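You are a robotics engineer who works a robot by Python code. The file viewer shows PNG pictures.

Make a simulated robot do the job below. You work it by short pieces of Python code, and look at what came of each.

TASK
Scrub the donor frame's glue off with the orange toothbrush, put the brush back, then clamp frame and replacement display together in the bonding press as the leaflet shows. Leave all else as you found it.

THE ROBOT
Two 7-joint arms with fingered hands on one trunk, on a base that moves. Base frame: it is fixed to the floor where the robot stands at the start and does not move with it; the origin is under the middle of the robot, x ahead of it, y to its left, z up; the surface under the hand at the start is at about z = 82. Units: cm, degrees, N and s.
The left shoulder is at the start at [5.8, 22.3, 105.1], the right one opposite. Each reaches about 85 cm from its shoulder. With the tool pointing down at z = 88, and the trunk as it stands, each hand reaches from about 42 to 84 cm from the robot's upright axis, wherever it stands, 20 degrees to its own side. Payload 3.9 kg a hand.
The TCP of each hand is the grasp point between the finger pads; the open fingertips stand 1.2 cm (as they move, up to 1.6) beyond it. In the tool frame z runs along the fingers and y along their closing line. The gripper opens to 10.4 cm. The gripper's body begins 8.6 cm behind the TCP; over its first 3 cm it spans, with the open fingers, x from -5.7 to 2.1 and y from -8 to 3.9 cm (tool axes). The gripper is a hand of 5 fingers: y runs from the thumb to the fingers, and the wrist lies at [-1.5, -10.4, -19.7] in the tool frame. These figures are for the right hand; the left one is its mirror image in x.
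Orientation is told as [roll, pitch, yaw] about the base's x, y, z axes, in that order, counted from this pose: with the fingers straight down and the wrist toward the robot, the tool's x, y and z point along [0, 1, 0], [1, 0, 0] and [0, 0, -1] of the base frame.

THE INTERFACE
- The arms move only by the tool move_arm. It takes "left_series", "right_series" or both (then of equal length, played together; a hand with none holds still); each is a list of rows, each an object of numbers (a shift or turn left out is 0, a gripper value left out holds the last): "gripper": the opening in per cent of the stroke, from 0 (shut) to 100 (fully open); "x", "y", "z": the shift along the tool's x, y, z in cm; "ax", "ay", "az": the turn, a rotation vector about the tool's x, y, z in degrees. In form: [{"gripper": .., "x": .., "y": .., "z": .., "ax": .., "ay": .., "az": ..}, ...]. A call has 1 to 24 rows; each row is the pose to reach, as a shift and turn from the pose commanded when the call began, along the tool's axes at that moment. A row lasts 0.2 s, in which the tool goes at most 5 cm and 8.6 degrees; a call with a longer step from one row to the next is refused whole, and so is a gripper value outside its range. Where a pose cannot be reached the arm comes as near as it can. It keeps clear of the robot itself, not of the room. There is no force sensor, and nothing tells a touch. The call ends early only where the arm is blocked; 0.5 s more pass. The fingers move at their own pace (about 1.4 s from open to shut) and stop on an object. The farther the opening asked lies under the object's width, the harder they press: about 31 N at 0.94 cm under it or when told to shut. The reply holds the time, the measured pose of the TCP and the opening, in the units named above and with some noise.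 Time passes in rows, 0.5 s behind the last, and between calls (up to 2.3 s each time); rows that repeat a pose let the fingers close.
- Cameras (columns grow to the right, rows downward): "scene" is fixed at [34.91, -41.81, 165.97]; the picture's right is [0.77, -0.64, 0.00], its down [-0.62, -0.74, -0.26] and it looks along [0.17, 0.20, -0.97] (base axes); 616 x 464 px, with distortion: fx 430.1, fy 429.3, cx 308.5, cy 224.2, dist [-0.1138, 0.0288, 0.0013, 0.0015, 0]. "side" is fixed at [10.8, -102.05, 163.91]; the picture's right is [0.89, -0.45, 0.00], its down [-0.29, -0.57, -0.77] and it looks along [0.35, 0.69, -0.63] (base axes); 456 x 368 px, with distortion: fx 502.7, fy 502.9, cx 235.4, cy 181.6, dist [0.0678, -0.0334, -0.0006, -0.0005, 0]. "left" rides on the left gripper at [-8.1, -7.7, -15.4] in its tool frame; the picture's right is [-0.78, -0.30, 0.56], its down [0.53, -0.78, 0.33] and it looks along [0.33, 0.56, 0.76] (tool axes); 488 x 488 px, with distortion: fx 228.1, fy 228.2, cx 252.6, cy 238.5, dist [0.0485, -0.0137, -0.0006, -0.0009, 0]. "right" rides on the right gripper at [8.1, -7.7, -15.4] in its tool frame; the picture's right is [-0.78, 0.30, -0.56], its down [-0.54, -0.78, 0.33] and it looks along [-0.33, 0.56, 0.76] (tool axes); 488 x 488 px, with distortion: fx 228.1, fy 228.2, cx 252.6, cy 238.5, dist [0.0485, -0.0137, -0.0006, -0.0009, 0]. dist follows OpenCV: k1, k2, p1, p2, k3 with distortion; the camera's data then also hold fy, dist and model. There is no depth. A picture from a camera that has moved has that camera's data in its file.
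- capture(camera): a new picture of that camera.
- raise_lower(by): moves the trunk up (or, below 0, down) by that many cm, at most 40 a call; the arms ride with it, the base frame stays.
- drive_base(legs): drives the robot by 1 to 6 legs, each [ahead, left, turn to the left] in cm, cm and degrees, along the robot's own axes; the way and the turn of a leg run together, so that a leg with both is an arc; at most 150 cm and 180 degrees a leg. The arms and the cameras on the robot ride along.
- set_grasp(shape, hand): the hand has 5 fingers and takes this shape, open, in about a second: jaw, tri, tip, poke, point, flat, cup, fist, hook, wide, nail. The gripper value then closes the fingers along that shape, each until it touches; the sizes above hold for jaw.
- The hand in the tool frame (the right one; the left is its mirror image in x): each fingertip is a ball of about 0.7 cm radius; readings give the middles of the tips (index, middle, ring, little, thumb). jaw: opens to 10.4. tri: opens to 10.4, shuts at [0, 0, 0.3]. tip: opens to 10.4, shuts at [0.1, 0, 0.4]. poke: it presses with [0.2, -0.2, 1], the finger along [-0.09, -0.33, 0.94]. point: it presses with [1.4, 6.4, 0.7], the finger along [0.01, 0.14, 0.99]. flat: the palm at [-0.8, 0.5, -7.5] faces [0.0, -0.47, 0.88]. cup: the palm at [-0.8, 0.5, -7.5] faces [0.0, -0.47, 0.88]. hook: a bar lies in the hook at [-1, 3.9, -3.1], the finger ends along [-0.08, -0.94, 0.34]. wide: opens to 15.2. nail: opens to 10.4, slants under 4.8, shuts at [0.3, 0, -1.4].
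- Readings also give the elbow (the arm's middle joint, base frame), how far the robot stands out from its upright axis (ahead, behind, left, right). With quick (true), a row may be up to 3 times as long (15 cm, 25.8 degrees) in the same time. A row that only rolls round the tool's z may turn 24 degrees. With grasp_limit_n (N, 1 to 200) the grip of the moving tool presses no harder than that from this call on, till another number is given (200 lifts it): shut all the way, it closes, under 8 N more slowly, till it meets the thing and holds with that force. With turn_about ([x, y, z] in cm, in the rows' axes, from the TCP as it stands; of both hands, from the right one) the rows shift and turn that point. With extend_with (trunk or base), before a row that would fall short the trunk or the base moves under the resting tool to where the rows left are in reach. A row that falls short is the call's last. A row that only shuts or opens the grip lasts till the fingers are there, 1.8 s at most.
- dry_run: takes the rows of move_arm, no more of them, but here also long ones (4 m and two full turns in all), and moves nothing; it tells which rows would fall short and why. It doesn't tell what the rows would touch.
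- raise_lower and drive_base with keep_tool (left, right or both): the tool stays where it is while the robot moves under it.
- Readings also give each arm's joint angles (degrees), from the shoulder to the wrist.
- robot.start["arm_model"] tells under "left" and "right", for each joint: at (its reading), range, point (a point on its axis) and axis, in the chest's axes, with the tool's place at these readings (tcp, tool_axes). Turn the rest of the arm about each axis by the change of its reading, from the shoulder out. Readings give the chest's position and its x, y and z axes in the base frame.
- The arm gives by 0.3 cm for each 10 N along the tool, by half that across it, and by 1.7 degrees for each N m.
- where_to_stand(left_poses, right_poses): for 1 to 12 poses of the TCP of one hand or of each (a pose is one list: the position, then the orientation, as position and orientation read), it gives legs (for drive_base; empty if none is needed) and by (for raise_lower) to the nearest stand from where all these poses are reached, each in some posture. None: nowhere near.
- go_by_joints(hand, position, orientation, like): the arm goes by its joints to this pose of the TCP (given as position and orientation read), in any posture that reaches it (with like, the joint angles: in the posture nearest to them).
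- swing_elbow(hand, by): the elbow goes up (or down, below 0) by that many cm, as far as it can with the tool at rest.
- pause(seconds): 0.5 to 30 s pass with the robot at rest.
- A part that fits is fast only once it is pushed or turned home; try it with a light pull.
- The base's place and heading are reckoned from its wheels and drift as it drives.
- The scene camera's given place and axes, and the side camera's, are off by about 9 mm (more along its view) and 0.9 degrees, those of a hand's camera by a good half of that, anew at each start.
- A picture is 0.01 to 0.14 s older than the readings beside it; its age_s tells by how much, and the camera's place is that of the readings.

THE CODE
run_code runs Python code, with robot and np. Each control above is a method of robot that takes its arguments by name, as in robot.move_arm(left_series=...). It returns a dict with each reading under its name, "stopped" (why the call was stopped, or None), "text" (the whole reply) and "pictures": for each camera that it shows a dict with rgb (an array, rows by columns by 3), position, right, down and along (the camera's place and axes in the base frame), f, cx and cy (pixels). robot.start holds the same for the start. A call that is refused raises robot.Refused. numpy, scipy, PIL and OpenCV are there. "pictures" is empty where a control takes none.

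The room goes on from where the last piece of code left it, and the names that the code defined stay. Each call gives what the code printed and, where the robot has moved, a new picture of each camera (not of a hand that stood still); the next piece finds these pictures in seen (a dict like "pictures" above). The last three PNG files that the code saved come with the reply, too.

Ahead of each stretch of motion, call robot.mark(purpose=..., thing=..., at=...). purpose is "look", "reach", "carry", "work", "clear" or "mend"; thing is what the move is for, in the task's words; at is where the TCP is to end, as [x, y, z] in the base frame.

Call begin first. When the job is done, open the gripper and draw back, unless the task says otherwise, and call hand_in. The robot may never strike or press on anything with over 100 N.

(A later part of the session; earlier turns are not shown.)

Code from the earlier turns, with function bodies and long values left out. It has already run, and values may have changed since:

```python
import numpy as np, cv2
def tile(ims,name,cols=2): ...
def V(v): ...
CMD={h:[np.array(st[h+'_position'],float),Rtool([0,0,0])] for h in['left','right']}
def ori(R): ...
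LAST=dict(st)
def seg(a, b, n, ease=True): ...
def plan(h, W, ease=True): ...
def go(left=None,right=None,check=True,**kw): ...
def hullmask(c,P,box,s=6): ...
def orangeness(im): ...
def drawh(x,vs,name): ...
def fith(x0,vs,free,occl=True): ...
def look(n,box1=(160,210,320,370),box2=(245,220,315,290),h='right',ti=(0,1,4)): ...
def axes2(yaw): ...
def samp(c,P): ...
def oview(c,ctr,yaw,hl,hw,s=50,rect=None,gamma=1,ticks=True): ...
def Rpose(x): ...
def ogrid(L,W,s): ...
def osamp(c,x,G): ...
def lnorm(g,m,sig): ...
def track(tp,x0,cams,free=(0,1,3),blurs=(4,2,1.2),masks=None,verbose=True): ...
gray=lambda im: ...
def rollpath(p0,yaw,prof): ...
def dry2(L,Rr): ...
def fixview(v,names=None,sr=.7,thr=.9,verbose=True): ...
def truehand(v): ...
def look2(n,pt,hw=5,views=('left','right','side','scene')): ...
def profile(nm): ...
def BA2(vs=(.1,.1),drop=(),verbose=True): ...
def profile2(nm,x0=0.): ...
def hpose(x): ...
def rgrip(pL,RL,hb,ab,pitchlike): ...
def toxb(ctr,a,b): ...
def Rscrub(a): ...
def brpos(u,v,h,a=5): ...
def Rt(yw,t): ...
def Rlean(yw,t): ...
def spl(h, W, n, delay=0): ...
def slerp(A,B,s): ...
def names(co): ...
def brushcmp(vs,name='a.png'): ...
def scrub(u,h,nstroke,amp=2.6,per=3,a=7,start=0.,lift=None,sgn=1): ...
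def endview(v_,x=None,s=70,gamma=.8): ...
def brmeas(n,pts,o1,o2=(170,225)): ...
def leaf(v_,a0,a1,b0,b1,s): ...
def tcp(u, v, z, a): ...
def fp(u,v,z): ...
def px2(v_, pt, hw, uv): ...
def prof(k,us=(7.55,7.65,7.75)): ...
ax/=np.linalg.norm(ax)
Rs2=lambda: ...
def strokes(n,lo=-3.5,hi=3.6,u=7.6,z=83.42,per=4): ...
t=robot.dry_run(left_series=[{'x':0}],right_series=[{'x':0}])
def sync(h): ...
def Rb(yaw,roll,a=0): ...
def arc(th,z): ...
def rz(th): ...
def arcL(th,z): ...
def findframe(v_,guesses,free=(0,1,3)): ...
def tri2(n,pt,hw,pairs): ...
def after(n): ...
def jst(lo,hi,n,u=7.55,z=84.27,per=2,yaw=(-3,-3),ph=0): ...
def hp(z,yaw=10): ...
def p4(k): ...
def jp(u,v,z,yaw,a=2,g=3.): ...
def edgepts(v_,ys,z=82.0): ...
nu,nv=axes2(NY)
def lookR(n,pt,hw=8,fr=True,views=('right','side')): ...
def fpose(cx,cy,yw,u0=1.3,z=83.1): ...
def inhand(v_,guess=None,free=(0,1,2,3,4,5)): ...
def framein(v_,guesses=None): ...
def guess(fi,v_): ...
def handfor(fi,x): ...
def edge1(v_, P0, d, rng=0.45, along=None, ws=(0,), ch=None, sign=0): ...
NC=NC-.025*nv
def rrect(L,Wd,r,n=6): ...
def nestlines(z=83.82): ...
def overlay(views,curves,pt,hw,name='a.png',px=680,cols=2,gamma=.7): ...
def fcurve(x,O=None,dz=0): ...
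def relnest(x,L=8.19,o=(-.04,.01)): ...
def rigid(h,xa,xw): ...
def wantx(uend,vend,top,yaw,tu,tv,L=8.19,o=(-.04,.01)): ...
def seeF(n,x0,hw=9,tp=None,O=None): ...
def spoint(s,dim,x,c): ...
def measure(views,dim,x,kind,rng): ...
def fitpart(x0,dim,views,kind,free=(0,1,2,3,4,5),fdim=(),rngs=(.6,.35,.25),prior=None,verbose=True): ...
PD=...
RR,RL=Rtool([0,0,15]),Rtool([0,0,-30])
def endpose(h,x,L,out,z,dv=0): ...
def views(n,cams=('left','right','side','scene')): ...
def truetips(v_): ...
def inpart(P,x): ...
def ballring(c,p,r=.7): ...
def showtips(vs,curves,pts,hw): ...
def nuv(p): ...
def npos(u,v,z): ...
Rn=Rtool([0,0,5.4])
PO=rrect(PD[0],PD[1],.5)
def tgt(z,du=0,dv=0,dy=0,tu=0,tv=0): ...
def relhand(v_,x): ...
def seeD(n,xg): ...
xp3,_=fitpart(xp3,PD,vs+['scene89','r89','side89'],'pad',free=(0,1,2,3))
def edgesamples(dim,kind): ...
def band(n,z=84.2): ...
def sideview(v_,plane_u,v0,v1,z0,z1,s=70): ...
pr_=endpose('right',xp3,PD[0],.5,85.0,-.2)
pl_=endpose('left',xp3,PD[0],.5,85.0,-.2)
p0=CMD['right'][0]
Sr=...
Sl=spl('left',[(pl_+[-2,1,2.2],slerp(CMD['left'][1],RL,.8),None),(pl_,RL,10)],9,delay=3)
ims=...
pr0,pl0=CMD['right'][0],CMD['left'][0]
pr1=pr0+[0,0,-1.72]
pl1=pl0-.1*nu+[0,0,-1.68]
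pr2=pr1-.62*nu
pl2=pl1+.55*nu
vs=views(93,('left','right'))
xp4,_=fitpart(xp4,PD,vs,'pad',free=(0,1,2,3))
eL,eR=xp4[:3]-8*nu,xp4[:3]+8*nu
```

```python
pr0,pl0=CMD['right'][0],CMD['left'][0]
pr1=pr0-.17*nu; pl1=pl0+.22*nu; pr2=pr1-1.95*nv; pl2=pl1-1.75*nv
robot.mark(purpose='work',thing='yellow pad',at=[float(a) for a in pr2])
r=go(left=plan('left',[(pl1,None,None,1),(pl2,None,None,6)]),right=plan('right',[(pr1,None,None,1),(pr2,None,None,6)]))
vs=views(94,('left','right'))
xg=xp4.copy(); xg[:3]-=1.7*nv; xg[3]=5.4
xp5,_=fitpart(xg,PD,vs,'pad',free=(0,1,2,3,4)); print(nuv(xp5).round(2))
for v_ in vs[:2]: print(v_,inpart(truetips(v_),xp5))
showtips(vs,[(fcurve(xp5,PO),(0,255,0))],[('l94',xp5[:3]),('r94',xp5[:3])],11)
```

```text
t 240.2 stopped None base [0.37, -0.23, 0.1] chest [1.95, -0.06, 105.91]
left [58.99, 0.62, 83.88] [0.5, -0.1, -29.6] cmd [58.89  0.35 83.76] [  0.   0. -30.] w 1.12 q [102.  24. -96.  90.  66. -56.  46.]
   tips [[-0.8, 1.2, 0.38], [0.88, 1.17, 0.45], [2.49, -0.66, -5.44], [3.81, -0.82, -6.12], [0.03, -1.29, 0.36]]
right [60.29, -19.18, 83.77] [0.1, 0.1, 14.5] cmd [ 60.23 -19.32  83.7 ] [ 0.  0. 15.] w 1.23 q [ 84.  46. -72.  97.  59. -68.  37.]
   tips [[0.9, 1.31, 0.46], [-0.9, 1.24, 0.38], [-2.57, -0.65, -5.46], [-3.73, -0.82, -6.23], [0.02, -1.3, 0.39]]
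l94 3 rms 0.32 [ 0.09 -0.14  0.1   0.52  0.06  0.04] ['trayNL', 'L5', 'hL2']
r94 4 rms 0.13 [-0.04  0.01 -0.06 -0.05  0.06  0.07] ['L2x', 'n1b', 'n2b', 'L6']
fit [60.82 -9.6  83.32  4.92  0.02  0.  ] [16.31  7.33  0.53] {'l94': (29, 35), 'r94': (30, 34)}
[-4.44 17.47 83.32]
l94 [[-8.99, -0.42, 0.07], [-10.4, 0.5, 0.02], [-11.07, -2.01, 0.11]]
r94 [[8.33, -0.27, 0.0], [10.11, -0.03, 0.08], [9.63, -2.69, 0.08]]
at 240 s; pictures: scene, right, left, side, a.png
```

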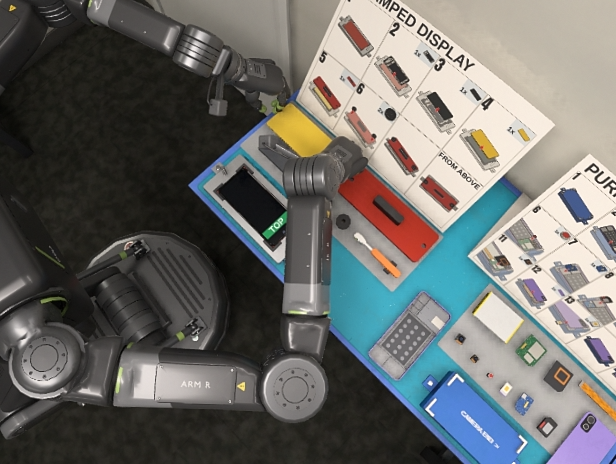

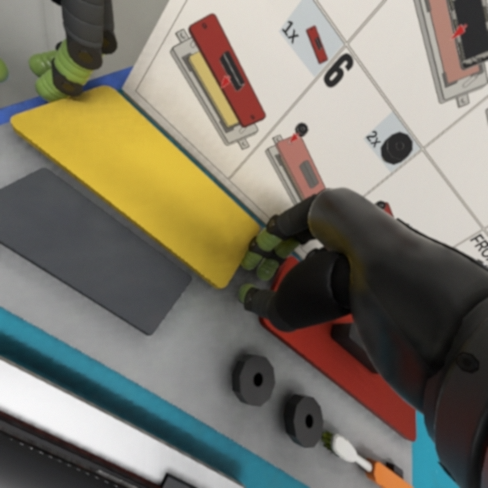

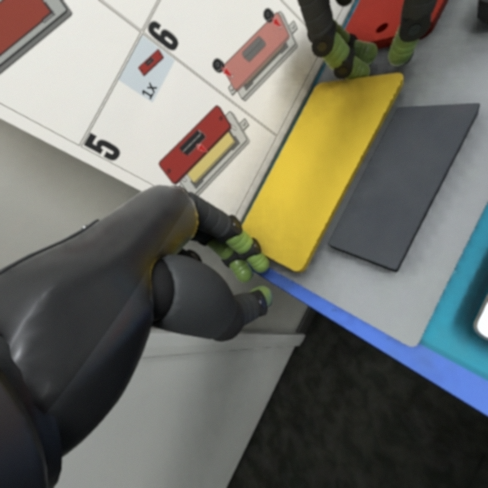

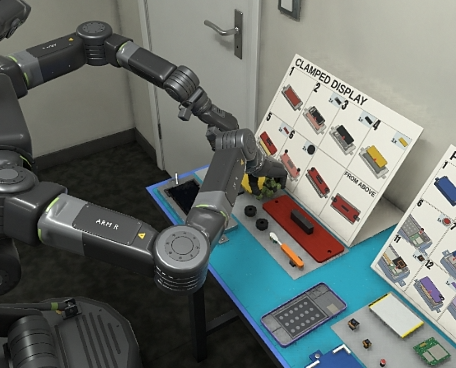

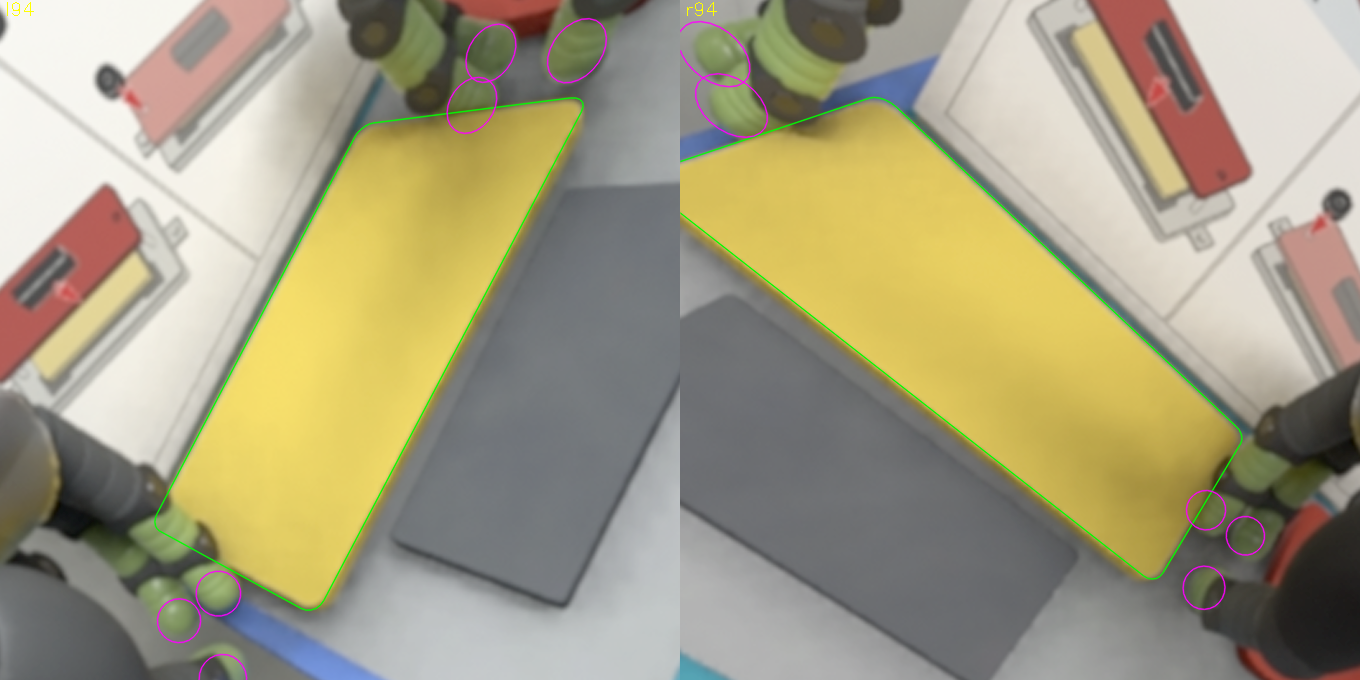

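```python
pr0,pl0=CMD['right'][0],CMD['left'][0]
def slide(p0,sq,d):
    return [(p0+sq*nu*.5-.25*nv+[0,0,.28],None,None),(p0+sq*nu-1.5*nv+[0,0,.38],None,None),(p0+sq*nu-(d-1)*nv+[0,0,.3],None,None),(p0+sq*nu-d*nv+[0,0,.0],None,None)]
Sr=spl('right',slide(pr0,-.04,6.35),12); Sl=spl('left',slide(pl0,.04,6.45),12)
print([nuv(s[0]).round(2).tolist() for s in Sr])
robot.mark(purpose='carry',thing='yellow pad',at=[float(a) for a in Sr[-1][0]])
r=go(left=Sl,right=Sr)
vs=views(95,('left','right'))
xg=xp5.copy(); xg[:3]-=6.4*nv; xg[3]=5.4
xp6,_=fitpart(xg,PD,vs,'pad',free=(0,1,2,3,4)); print(nuv(xp6).round(2))
for v_ in vs[:2]: print(v_,inpart(truetips(v_),xp6))
showtips(vs,[(fcurve(xp6,PO),(0,255,0))],[('l95',xp6[:3]),('r95',xp6[:3])],11)
```

```text
[[5.17, 15.92, 83.84], [5.16, 15.76, 83.96], [5.14, 15.35, 84.04], [5.14, 14.59, 84.08], [5.13, 13.89, 84.08], [5.13, 13.16, 84.07], [5.13, 12.44, 84.06], [5.13, 11.74, 84.04], [5.13, 11.09, 84.02], [5.14, 10.51, 83.99], [5.14, 10.01, 83.85], [5.14, 9.62, 83.7]]
t 243.1 stopped None base [0.37, -0.23, 0.1] chest [1.94, -0.06, 105.79]
left [52.47, -0.09, 83.92] [0.1, 0.2, -29.9] cmd [52.47 -0.3  83.76] [  0.   0. -30.] w 1.15 q [104.  27. -98. 105.  62. -60.  58.]
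   tips [[-0.92, 1.14, 0.41], [0.88, 1.17, 0.45], [2.49, -0.66, -5.44], [3.81, -0.82, -6.12], [0.03, -1.29, 0.36]]
right [54.11, -20.2, 83.76] [-0.1, 0.0, 14.7] cmd [ 53.9  -19.88  83.7 ] [ 0.  0. 15.] w 1.22 q [ 83.  54. -72. 112.  58. -70.  44.]
   tips [[0.94, 1.26, 0.42], [-0.9, 1.24, 0.38], [-2.57, -0.65, -5.46], [-3.73, -0.82, -6.23], [0.02, -1.3, 0.39]]
l95 4 rms 0.07 [ 0.01 -0.02  0.1   0.07  0.01 -0.04] ['trayNL', 'L6', 'Lp3', 'L5']
r95 5 rms 0.10 [ 0.03  0.   -0.13 -0.01 -0.02 -0.03] ['trayNR', 'L2x', 'Lp3', 'n2b', 'L6']
fit [ 54.39 -10.35  83.41   6.    -0.81   0.  ] [16.31  7.33  0.53] {'l95': (30, 34), 'r95': (29, 36)}
[-4.31 10.99 83.41]
l95 [[-8.99, -0.39, 0.01], [-10.43, 0.69, -0.01], [-11.18, -1.8, 0.05]]
r95 [[8.64, -0.26, 0.04], [10.46, -0.01, 0.08], [9.94, -2.66, 0.03]]
at 243 s; pictures: scene, right, left, side, a.png
```

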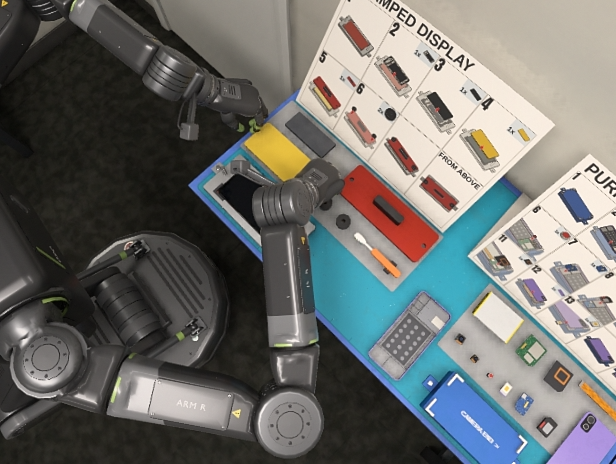

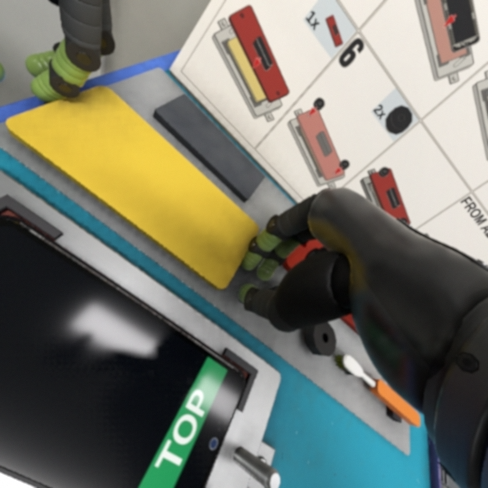

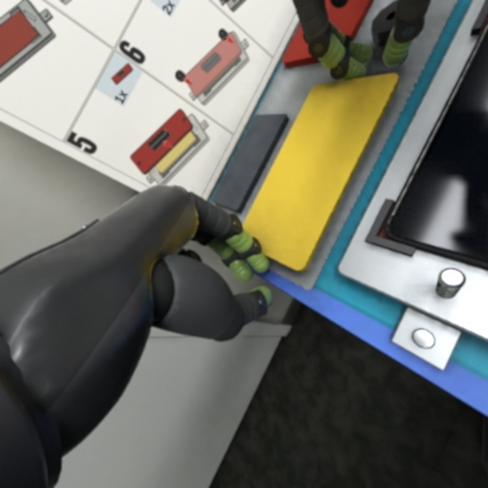

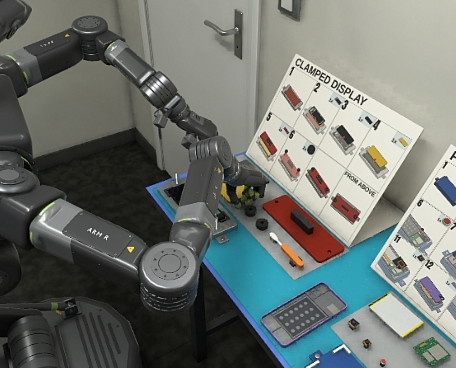

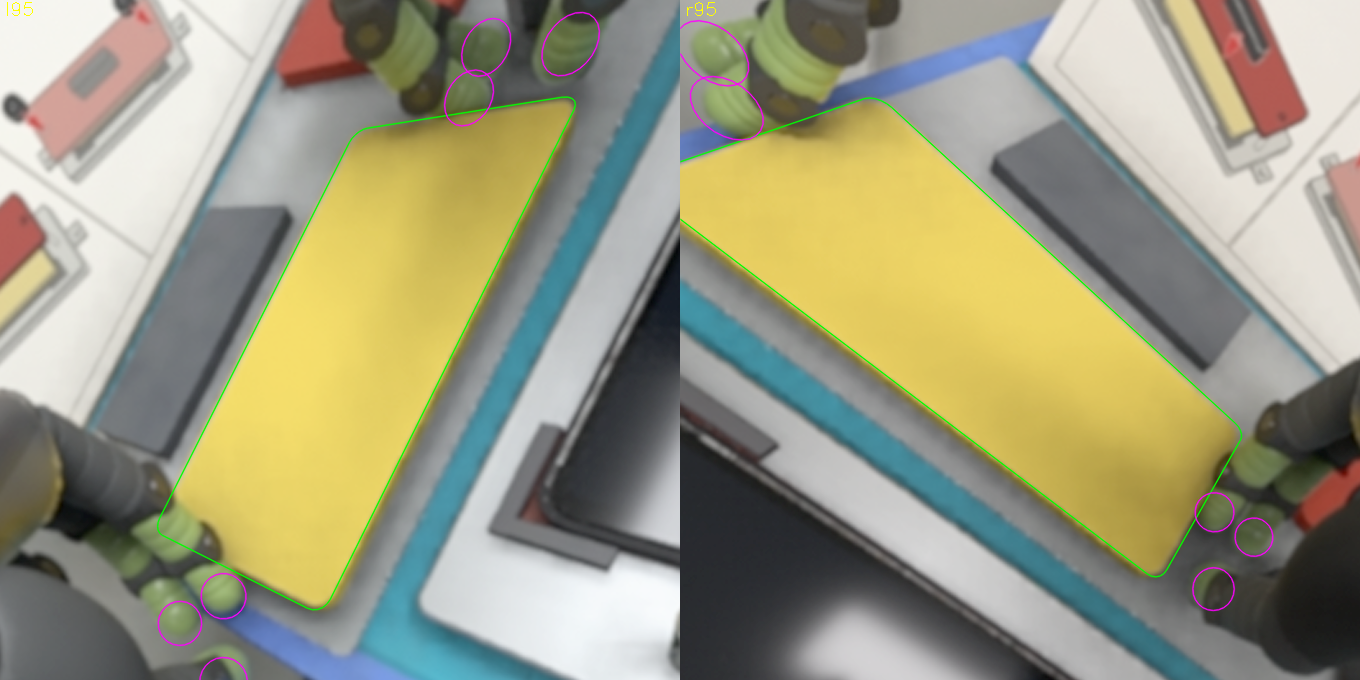

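```python
print(nuv(V('r95')['position']).round(1),nuv(V('l95')['position']).round(1))
band(95)
ims=[oview(V(v),npos(0,0,84.05),5.4,9,4.6,70,gamma=.5,ticks=False) for v in ('r95','l95')]
tile(ims,'a.png',1)
import matplotlib; matplotlib.use('Agg'); import matplotlib.pyplot as plt
fig,ax=plt.subplots(2,2,figsize=(13,7)); t=np.arange(3.0,4.4,.01)
for k,(v_,u0,u1,sg) in enumerate((('r95',0,4,1),('r95',0,4,-1),('l95',-5.5,-2,1),('scene92',-5,4,1))):
    for nm,vv in (('now',v_),('bare',{'r95':'r79','l95':'l79','scene92':'scene78'}[v_])):
        G=np.array([[npos(a,sg*b,83.9) for b in t] for a in np.linspace(u0,u1,30)]); im,ok=samp(V(vv),G)
        ax.flat[k].plot(t,np.where(ok,im.mean(-1),np.nan).mean(0) if ok.all() else np.nanmean(np.where(ok,im.mean(-1),np.nan),0),label=nm)
    ax.flat[k].set_title(f'{v_} side {sg}'); ax.flat[k].grid(); ax.flat[k].legend()
plt.savefig('b.png')
```

```text
[-1.4  0.7 98.9] [-12.4  -0.   98.4]
['l95'] band centre [-0.01  0.03] yaw 5.5 0
['r95'] band centre [-0.06 -0.11] yaw 5.8 13
Traceback (most recent call last):
  File "code182", line 5, in <module>
    import matplotlib; matplotlib.use('Agg'); import matplotlib.pyplot as plt
    ^^^^^^^^^^^^^^^^^
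ModuleNotFoundError: No module named 'matplotlib'
at 243 s; pictures: a.png
```

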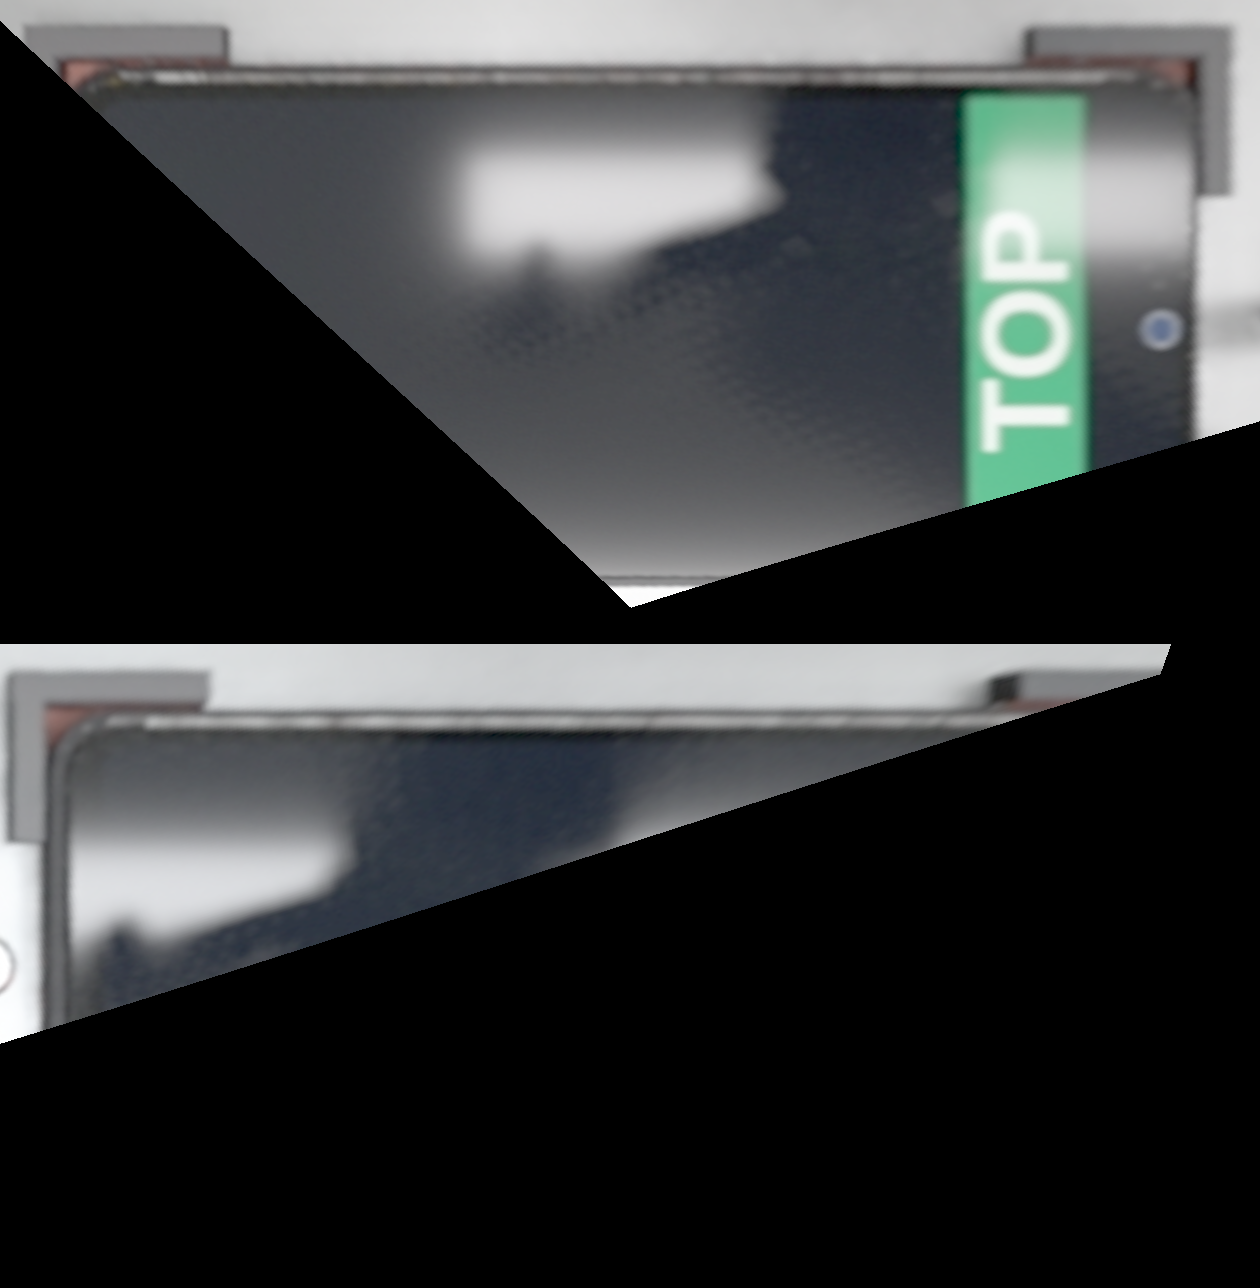

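```python
pr0,pl0=CMD['right'][0],CMD['left'][0]
ph=npos(-4.31,10.99,84.95)
robot.mark(purpose='reach',thing='yellow pad',at=[float(a) for a in ph])
Sr=seg((pr0,RR,10),(pr0+.5*nu+.1*nv+[0,0,.1],RR,10),2,True); Sl=seg((pl0,RL,10),(pl0-.7*nu+[0,0,.3],RL,10),2,True)
sv={h:[CMD[h][0].copy(),CMD[h][1].copy()] for h in CMD}
CMD['right'][0]=Sr[-1][0]; CMD['left'][0]=Sl[-1][0]
Sr+=spl('right',[(pr0+.5*nu+[0,0,2.7],None,14),((pr0+ph)/2+[0,0,2.7],slerp(RR,Rn,.6),55),(ph+[0,0,1.0],Rn,76),(ph,Rn,76)],11)
Sl+=spl('left',[(pl0-1.5*nu+[0,0,2.2],None,None),([48.5,3.5,90.3],[0,0,-45],None)],8)
CMD.update(sv)
r=go(left=Sl,right=Sr)
vs=views(96)
xp7,_=fitpart(xp6,PD,vs,'pad',free=(0,1,2,3,4)); print(nuv(xp7).round(2))
print([nuv(p).round(2).tolist() for p in truetips('r96')],inpart(truetips('r96'),xp7))
showtips(vs,[(fcurve(xp7,PO),(0,255,0))],[('l96',xp7[:3]),('r96',xp7[:3])],9)
```

```text
t 246.8 stopped None base [0.37, -0.23, 0.1] chest [2.0, -0.07, 105.77]
left [48.51, 3.49, 90.35] [0.3, 0.1, -44.9] cmd [48.5  3.5 90.3] [  0.   0. -45.] w 1.14 q [110.  38. -93. 114.  78. -59.  37.]
   tips [[-0.93, 1.3, 0.42], [0.88, 1.17, 0.45], [2.49, -0.66, -5.44], [3.81, -0.82, -6.12], [0.03, -1.29, 0.36]]
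right [54.59, -10.12, 85.15] [0.1, 0.1, 5.5] cmd [ 54.38 -10.35  84.95] [0.  0.  5.4] w 7.62 q [ 87.  36. -74. 110.  49. -84.  64.]
   tips [[0.89, 4.6, 0.44], [-0.91, 4.53, 0.37], [-2.57, -0.65, -5.46], [-3.73, -0.82, -6.23], [-0.07, -4.73, 0.29]]
l96 8 rms 0.25 [ 0.05 -0.13  0.1   0.13 -0.07  0.16] ['trayNL', 'L6', 'L5', 'Lp6', 'Lp7', 'n1b', 'n2b', 'brNL']
r96 4 rms 0.09 [-0.    0.1   0.04 -0.01  0.02  0.  ] ['trayNL', 'L6', 'L2x', 'n1b']
fit [ 54.52 -10.35  83.44   5.57  -0.82   0.  ] [16.31  7.33  0.53] {'l96': (22, 31), 'r96': (24, 26), 'side96': (23, 26), 'scene96': (12, 19)}
[-4.3  11.13 83.44]
[[-5.36, 15.76, 84.64], [-3.56, 15.69, 84.7], [-4.38, 6.43, 84.8]] [[-1.05, 4.61, 1.26], [0.75, 4.54, 1.33], [-0.1, -4.72, 1.3]]
at 247 s; pictures: scene, right, left, side, a.png
```

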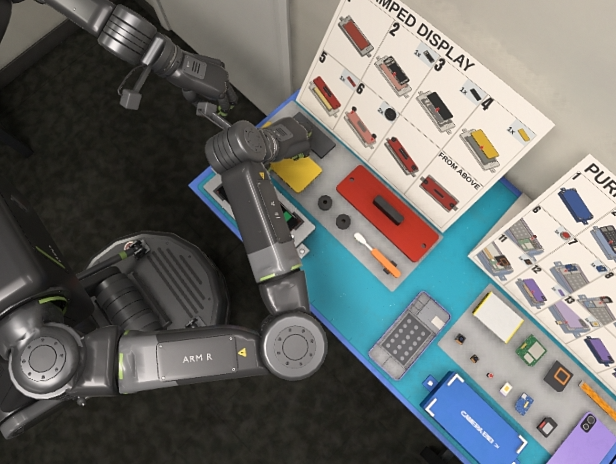

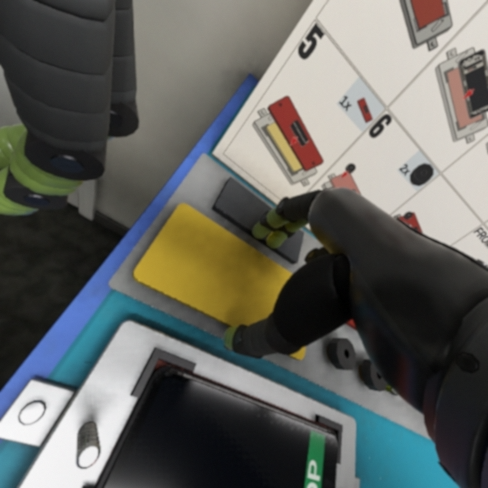

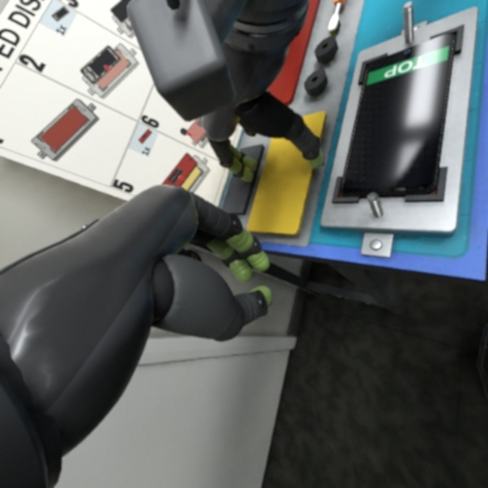

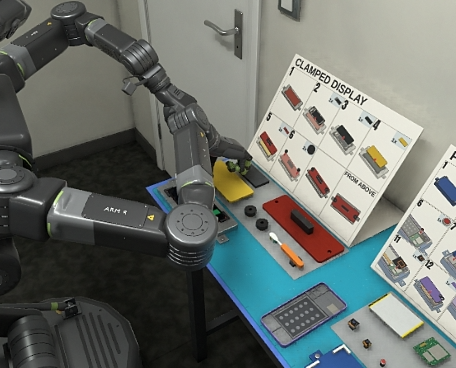

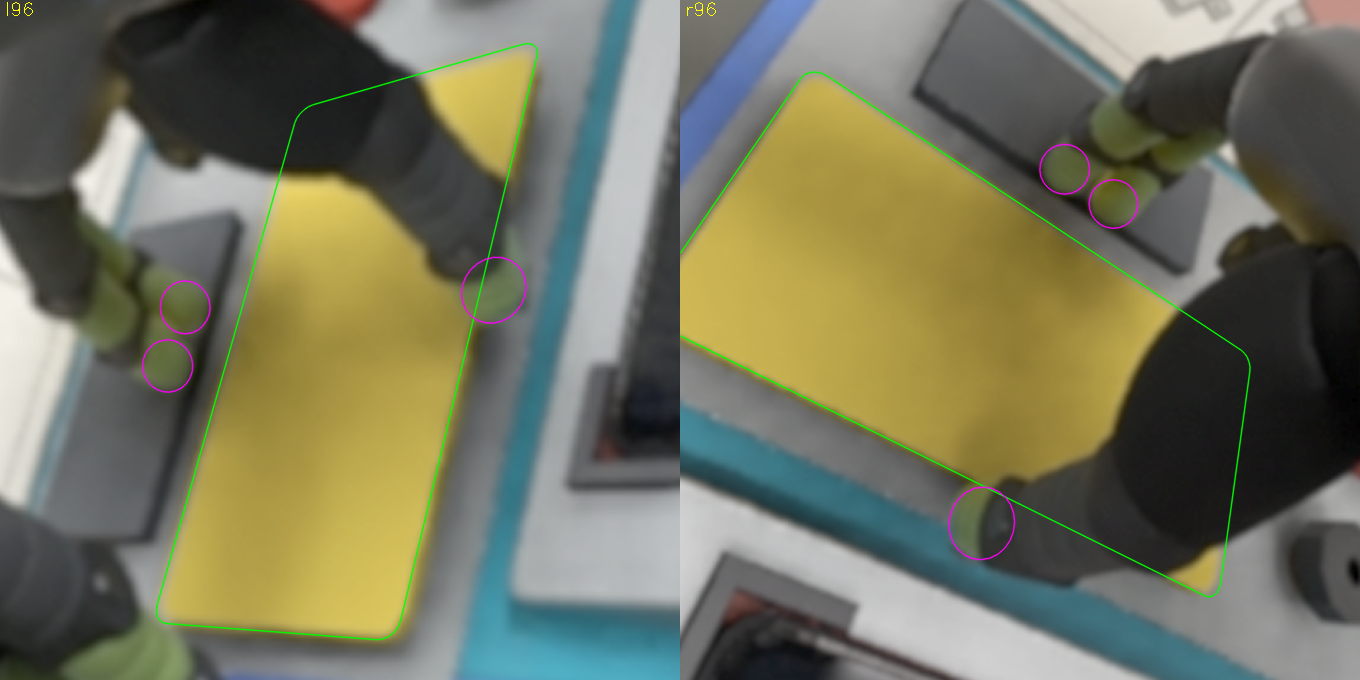

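```python
p0=CMD['right'][0]; p1=p0+.08*nu+.05*nv; p1[2]=83.6
robot.mark(purpose='reach',thing='yellow pad',at=[float(a) for a in p1])
r=go(right=plan('right',[(p1,None,76,4),(p1,None,54,1),(p1,None,54,3)]),grasp_limit_n=6)
vs=views(97,('left','right'))
xp8,_=fitpart(xp7,PD,vs,'pad',free=(0,1,2,3,4,5)); print(nuv(xp8).round(2),inpart(truetips('r97'),xp8))
if 6.5<LAST['right_opening']<7.5 if 'right_opening' in LAST else False: pass
print([k for k in LAST if k.startswith('right')])
```

```text
t 249.3 stopped None base [0.37, -0.23, 0.1] chest [2.0, -0.07, 105.77]
right [54.68, -10.39, 83.66] [0.1, 0.1, 5.5] cmd [ 54.44 -10.42  83.6 ] [0.  0.  5.4] w 6.7 q [ 85.  36. -75. 109.  48. -83.  64.]
   tips [[0.85, 3.98, 0.44], [-0.88, 4.11, 0.35], [-2.5, -0.71, -6.2], [-3.68, -0.77, -6.71], [0.03, -4.18, 0.34]]
l97 8 rms 0.24 [ 0.07 -0.12  0.1   0.12 -0.05  0.17] ['trayNL', 'L6', 'L5', 'Lp6', 'Lp7', 'n1b', 'n2b', 'brNL']
r97 5 rms 0.36 [-0.02  0.01 -0.04  0.04  0.02 -0.06] ['trayNL', 'L6', 'L2x', 'Lp3', 'n1b']
fit [ 54.72 -10.31  83.37   6.09  -0.21   0.65] [16.31  7.33  0.53] {'l97': (24, 30), 'r97': (22, 25)}
[-4.31 11.34 83.37] [[-0.76, 3.89, -0.15], [0.97, 4.0, -0.04], [-0.03, -4.28, -0.06]]
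['right_position', 'right_orientation', 'right_width', 'right_shape', 'right_fingertips', 'right_joint angles', 'right_elbow', "right joints allow a turn about the tool's z of"]
at 249 s; pictures: scene, right, side
```

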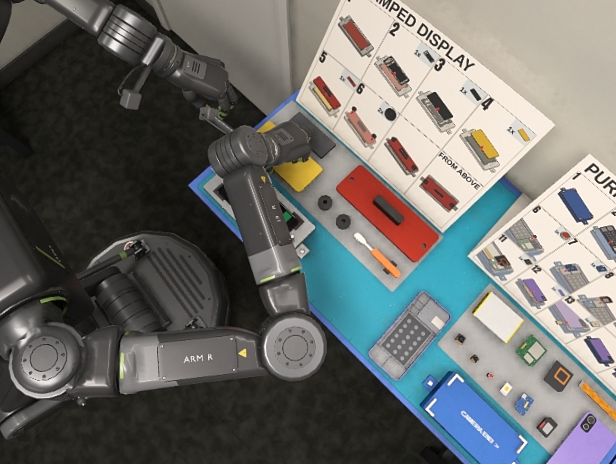

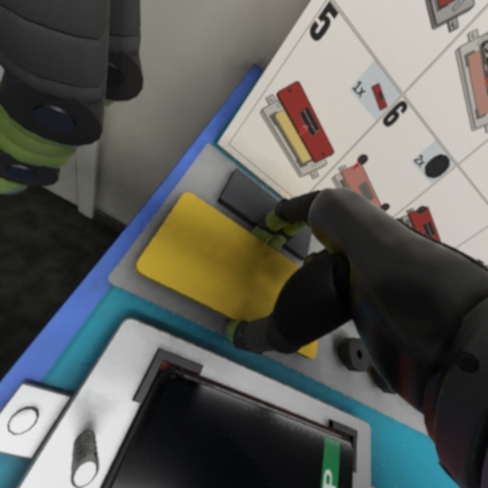

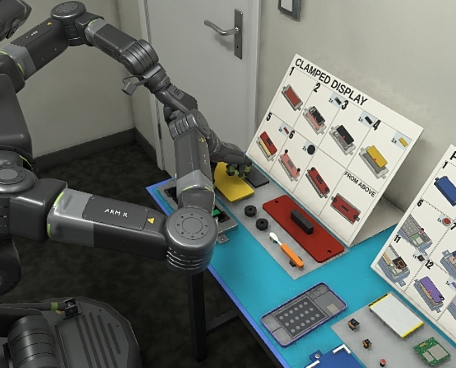

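```python
XFR=np.r_[npos(-.07,-.06,83.88),5.5,0,0]
def tgt(z,du=0,dv=0,dy=0,tu=0,tv=0): return np.r_[npos(-.06+du,-.08+dv,z),5.55+dy,tu,tv]
p0=CMD['right'][0]; p1=p0+[0,0,1.2]; p2=p0+[0,0,3.2]+2.2*nu-1.0*nv
robot.mark(purpose='carry',thing='yellow pad',at=[float(a) for a in npos(0,0,86)])
r=go(right=spl('right',[(p1,None,None),(p1+[0,0,1.2]+.5*nu,None,None),(p2,None,None)],7))
vs=views(98)
xg=xp8.copy(); xg[:3]+=p2-p0
xp9,_=fitpart(xg,PD,vs,'pad',free=(0,1,2,3,4,5)); print(nuv(xp9).round(2),inpart(truetips('r98'),xp9))
overlay(vs,[(fcurve(xp9,PO),(255,0,0))],xp9[:3],11)
```

```text
t 251.2 stopped None base [0.37, -0.24, 0.1] chest [2.0, -0.08, 105.77]
right [53.8, -12.63, 86.93] [0.1, 0.1, 5.5] cmd [ 53.65 -12.71  86.8 ] [0.  0.  5.4] w 6.7 q [ 87.  40. -72. 112.  52. -85.  62.]
   tips [[0.85, 3.98, 0.44], [-0.88, 4.11, 0.35], [-2.48, -0.42, -6.53], [-3.73, -0.59, -7.01], [0.03, -4.18, 0.34]]
l98 7 rms 0.44 [ 0.06 -0.05  0.11  0.01 -0.04  0.13] ['trayNL', 'L6', 'L2x', 'L5', 'Lp6', 'Lp7', 'n2b']
r98 7 rms 0.11 [-0.03 -0.01 -0.02  0.11  0.01 -0.  ] ['trayNR', 'trayNL', 'L6', 'L2x', 'LF', 'Lp6', 'n2b']
fit [ 53.93 -12.63  86.65   5.62   2.76  -0.94] [16.31  7.33  0.53] {'l98': (15, 25), 'r98': (18, 22), 'side98': (20, 25), 'scene98': (12, 19)}
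[-2.08 10.32 86.65] [[-0.88, 3.8, -0.35], [0.85, 3.93, -0.3], [-0.08, -4.34, 0.16]]
at 251 s; pictures: scene, right, side, a.png
```

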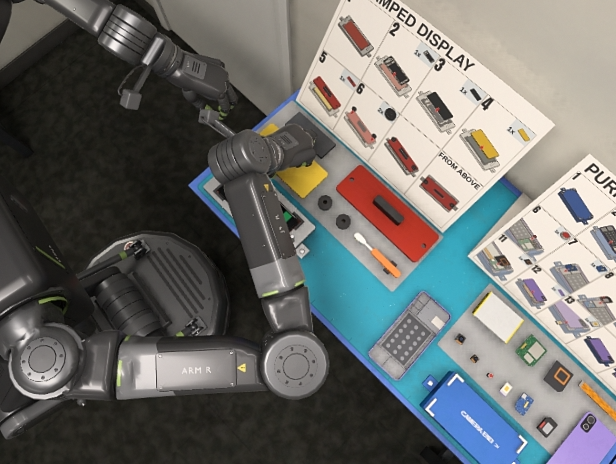

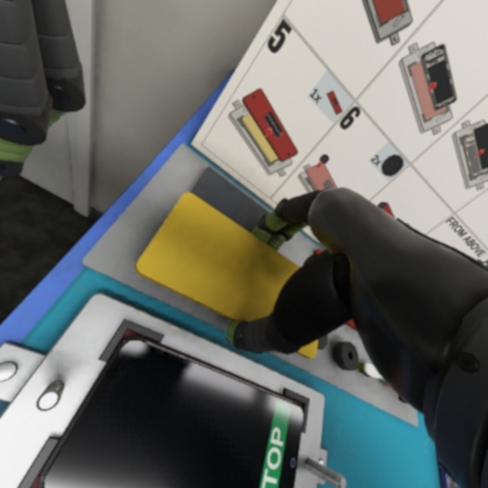

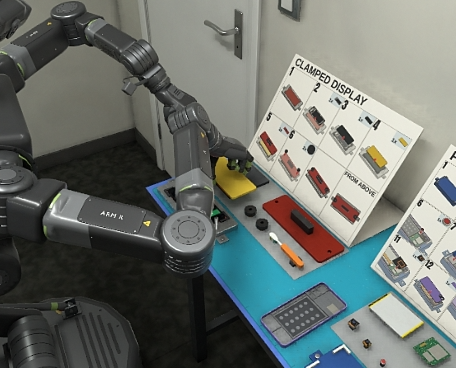

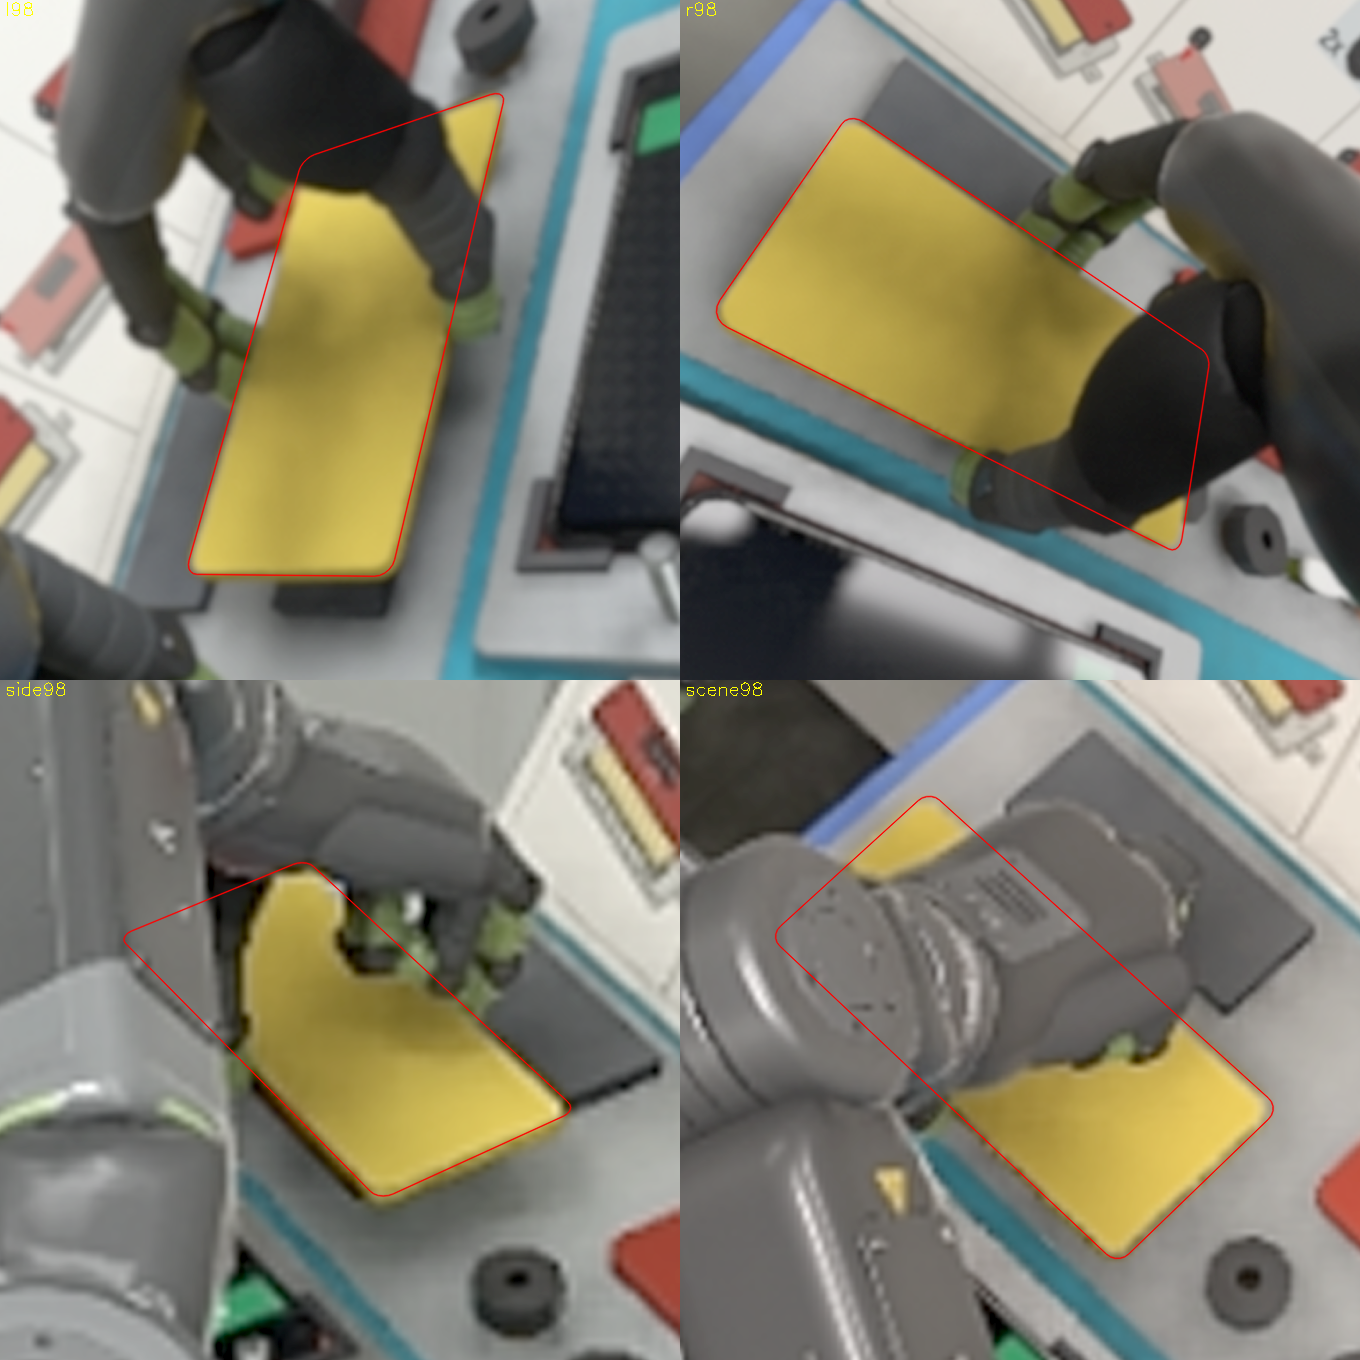

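```python
x97,_=fitpart(np.r_[xp8[:4],0,0],PD,['r97','l97'],'pad',free=(0,1,2,3)); pi_=relhand('r97',x97); xa=guess(pi_,'r98'); print(xa.round(2))
xa2,_=fitpart(xa,PD,vs,'pad',free=(0,1,2,3)); xa=(xa+xa2)/2
pT,RT=rigid('right',xa,tgt(85.55)); print(pT.round(2),ori(RT).round(1))
robot.mark(purpose='carry',thing='yellow pad',at=[float(a) for a in pT])
r=go(right=spl('right',[(pT+6.5*nv-.2*nu+[0,0,1.9],slerp(Rn,RT,.5),None),(pT+1.2*nv+[0,0,1.2],RT,None),(pT,RT,None)],10))
def seeP(n):
    vs=views(n); xg=guess(pi_,f'r{n}'); print('from hand',nuv(xg).round(2),xg[3:].round(2))
    x,_=fitpart(xg,PD,vs,'pad',free=(0,1,2,3,4,5),rngs=(.35,.25),prior=[.2,.2,.1,.6,.5,.5]); print(nuv(x).round(2))
    print([nuv(p).round(2).tolist() for p in truetips(f'r{n}')])
    overlay(vs,[(fcurve(x,PO),(255,0,0)),(fcurve(XFR),(0,255,255))],NC+[0,0,1],11)
    return xg,x
xg,xp10=seeP(99)
```

```text
fit [ 54.74 -10.31  83.33   5.9    0.     0.  ] [16.31  7.33  0.53] {'r97': (21, 25), 'l97': (23, 30)}
[ 53.87 -12.55  86.59   5.89  -0.07  -0.06]
fit [ 53.89 -12.63  86.77   5.91  -0.07  -0.06] [16.31  7.33  0.53] {'l98': (11, 26), 'r98': (18, 24), 'side98': (15, 24), 'scene98': (13, 20)}
[ 43.53 -15.73  85.67] [ 0.1 -0.1  5. ]
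t 253.6 stopped None base [0.37, -0.23, 0.1] chest [2.01, -0.12, 105.47]
right [43.67, -15.73, 85.67] [0.2, 0.0, 4.8] cmd [ 43.53 -15.73  85.67] [ 0.1 -0.1  5. ] w 6.7 q [ 84.  52. -72. 135.  52. -90.  72.]
   tips [[0.85, 3.98, 0.44], [-0.88, 4.11, 0.35], [-2.48, -0.42, -6.53], [-3.73, -0.59, -7.01], [0.03, -4.18, 0.34]]
l99 9 rms 0.19 [ 0.02 -0.07  0.12  0.03 -0.1   0.15] ['trayNL', 'L6', 'L2x', 'Lp2', 'Lp3', 'L5', 'Lp6', 'Lp7', 'brNL']
r99 9 rms 0.20 [ 0.06 -0.05 -0.05 -0.08  0.06 -0.03] ['trayNL', 'L6', 'L2x', 'LF', 'Lp1', 'Lp2', 'Lp3', 'brNL', 'LE']
from hand [-0.03 -0.01 85.42] [5.3  0.17 0.14]
fit [ 43.56 -15.68  85.5    5.7    0.67   0.09] [16.31  7.33  0.53] {'l99': (20, 32), 'r99': (12, 26), 'side99': (15, 17), 'scene99': (17, 23)}
[-0.02 -0.28 85.5 ]
[[-0.8, 3.86, 85.32], [0.94, 3.97, 85.4], [-0.05, -4.31, 85.41]]
at 254 s; pictures: scene, right, side, a.png
```

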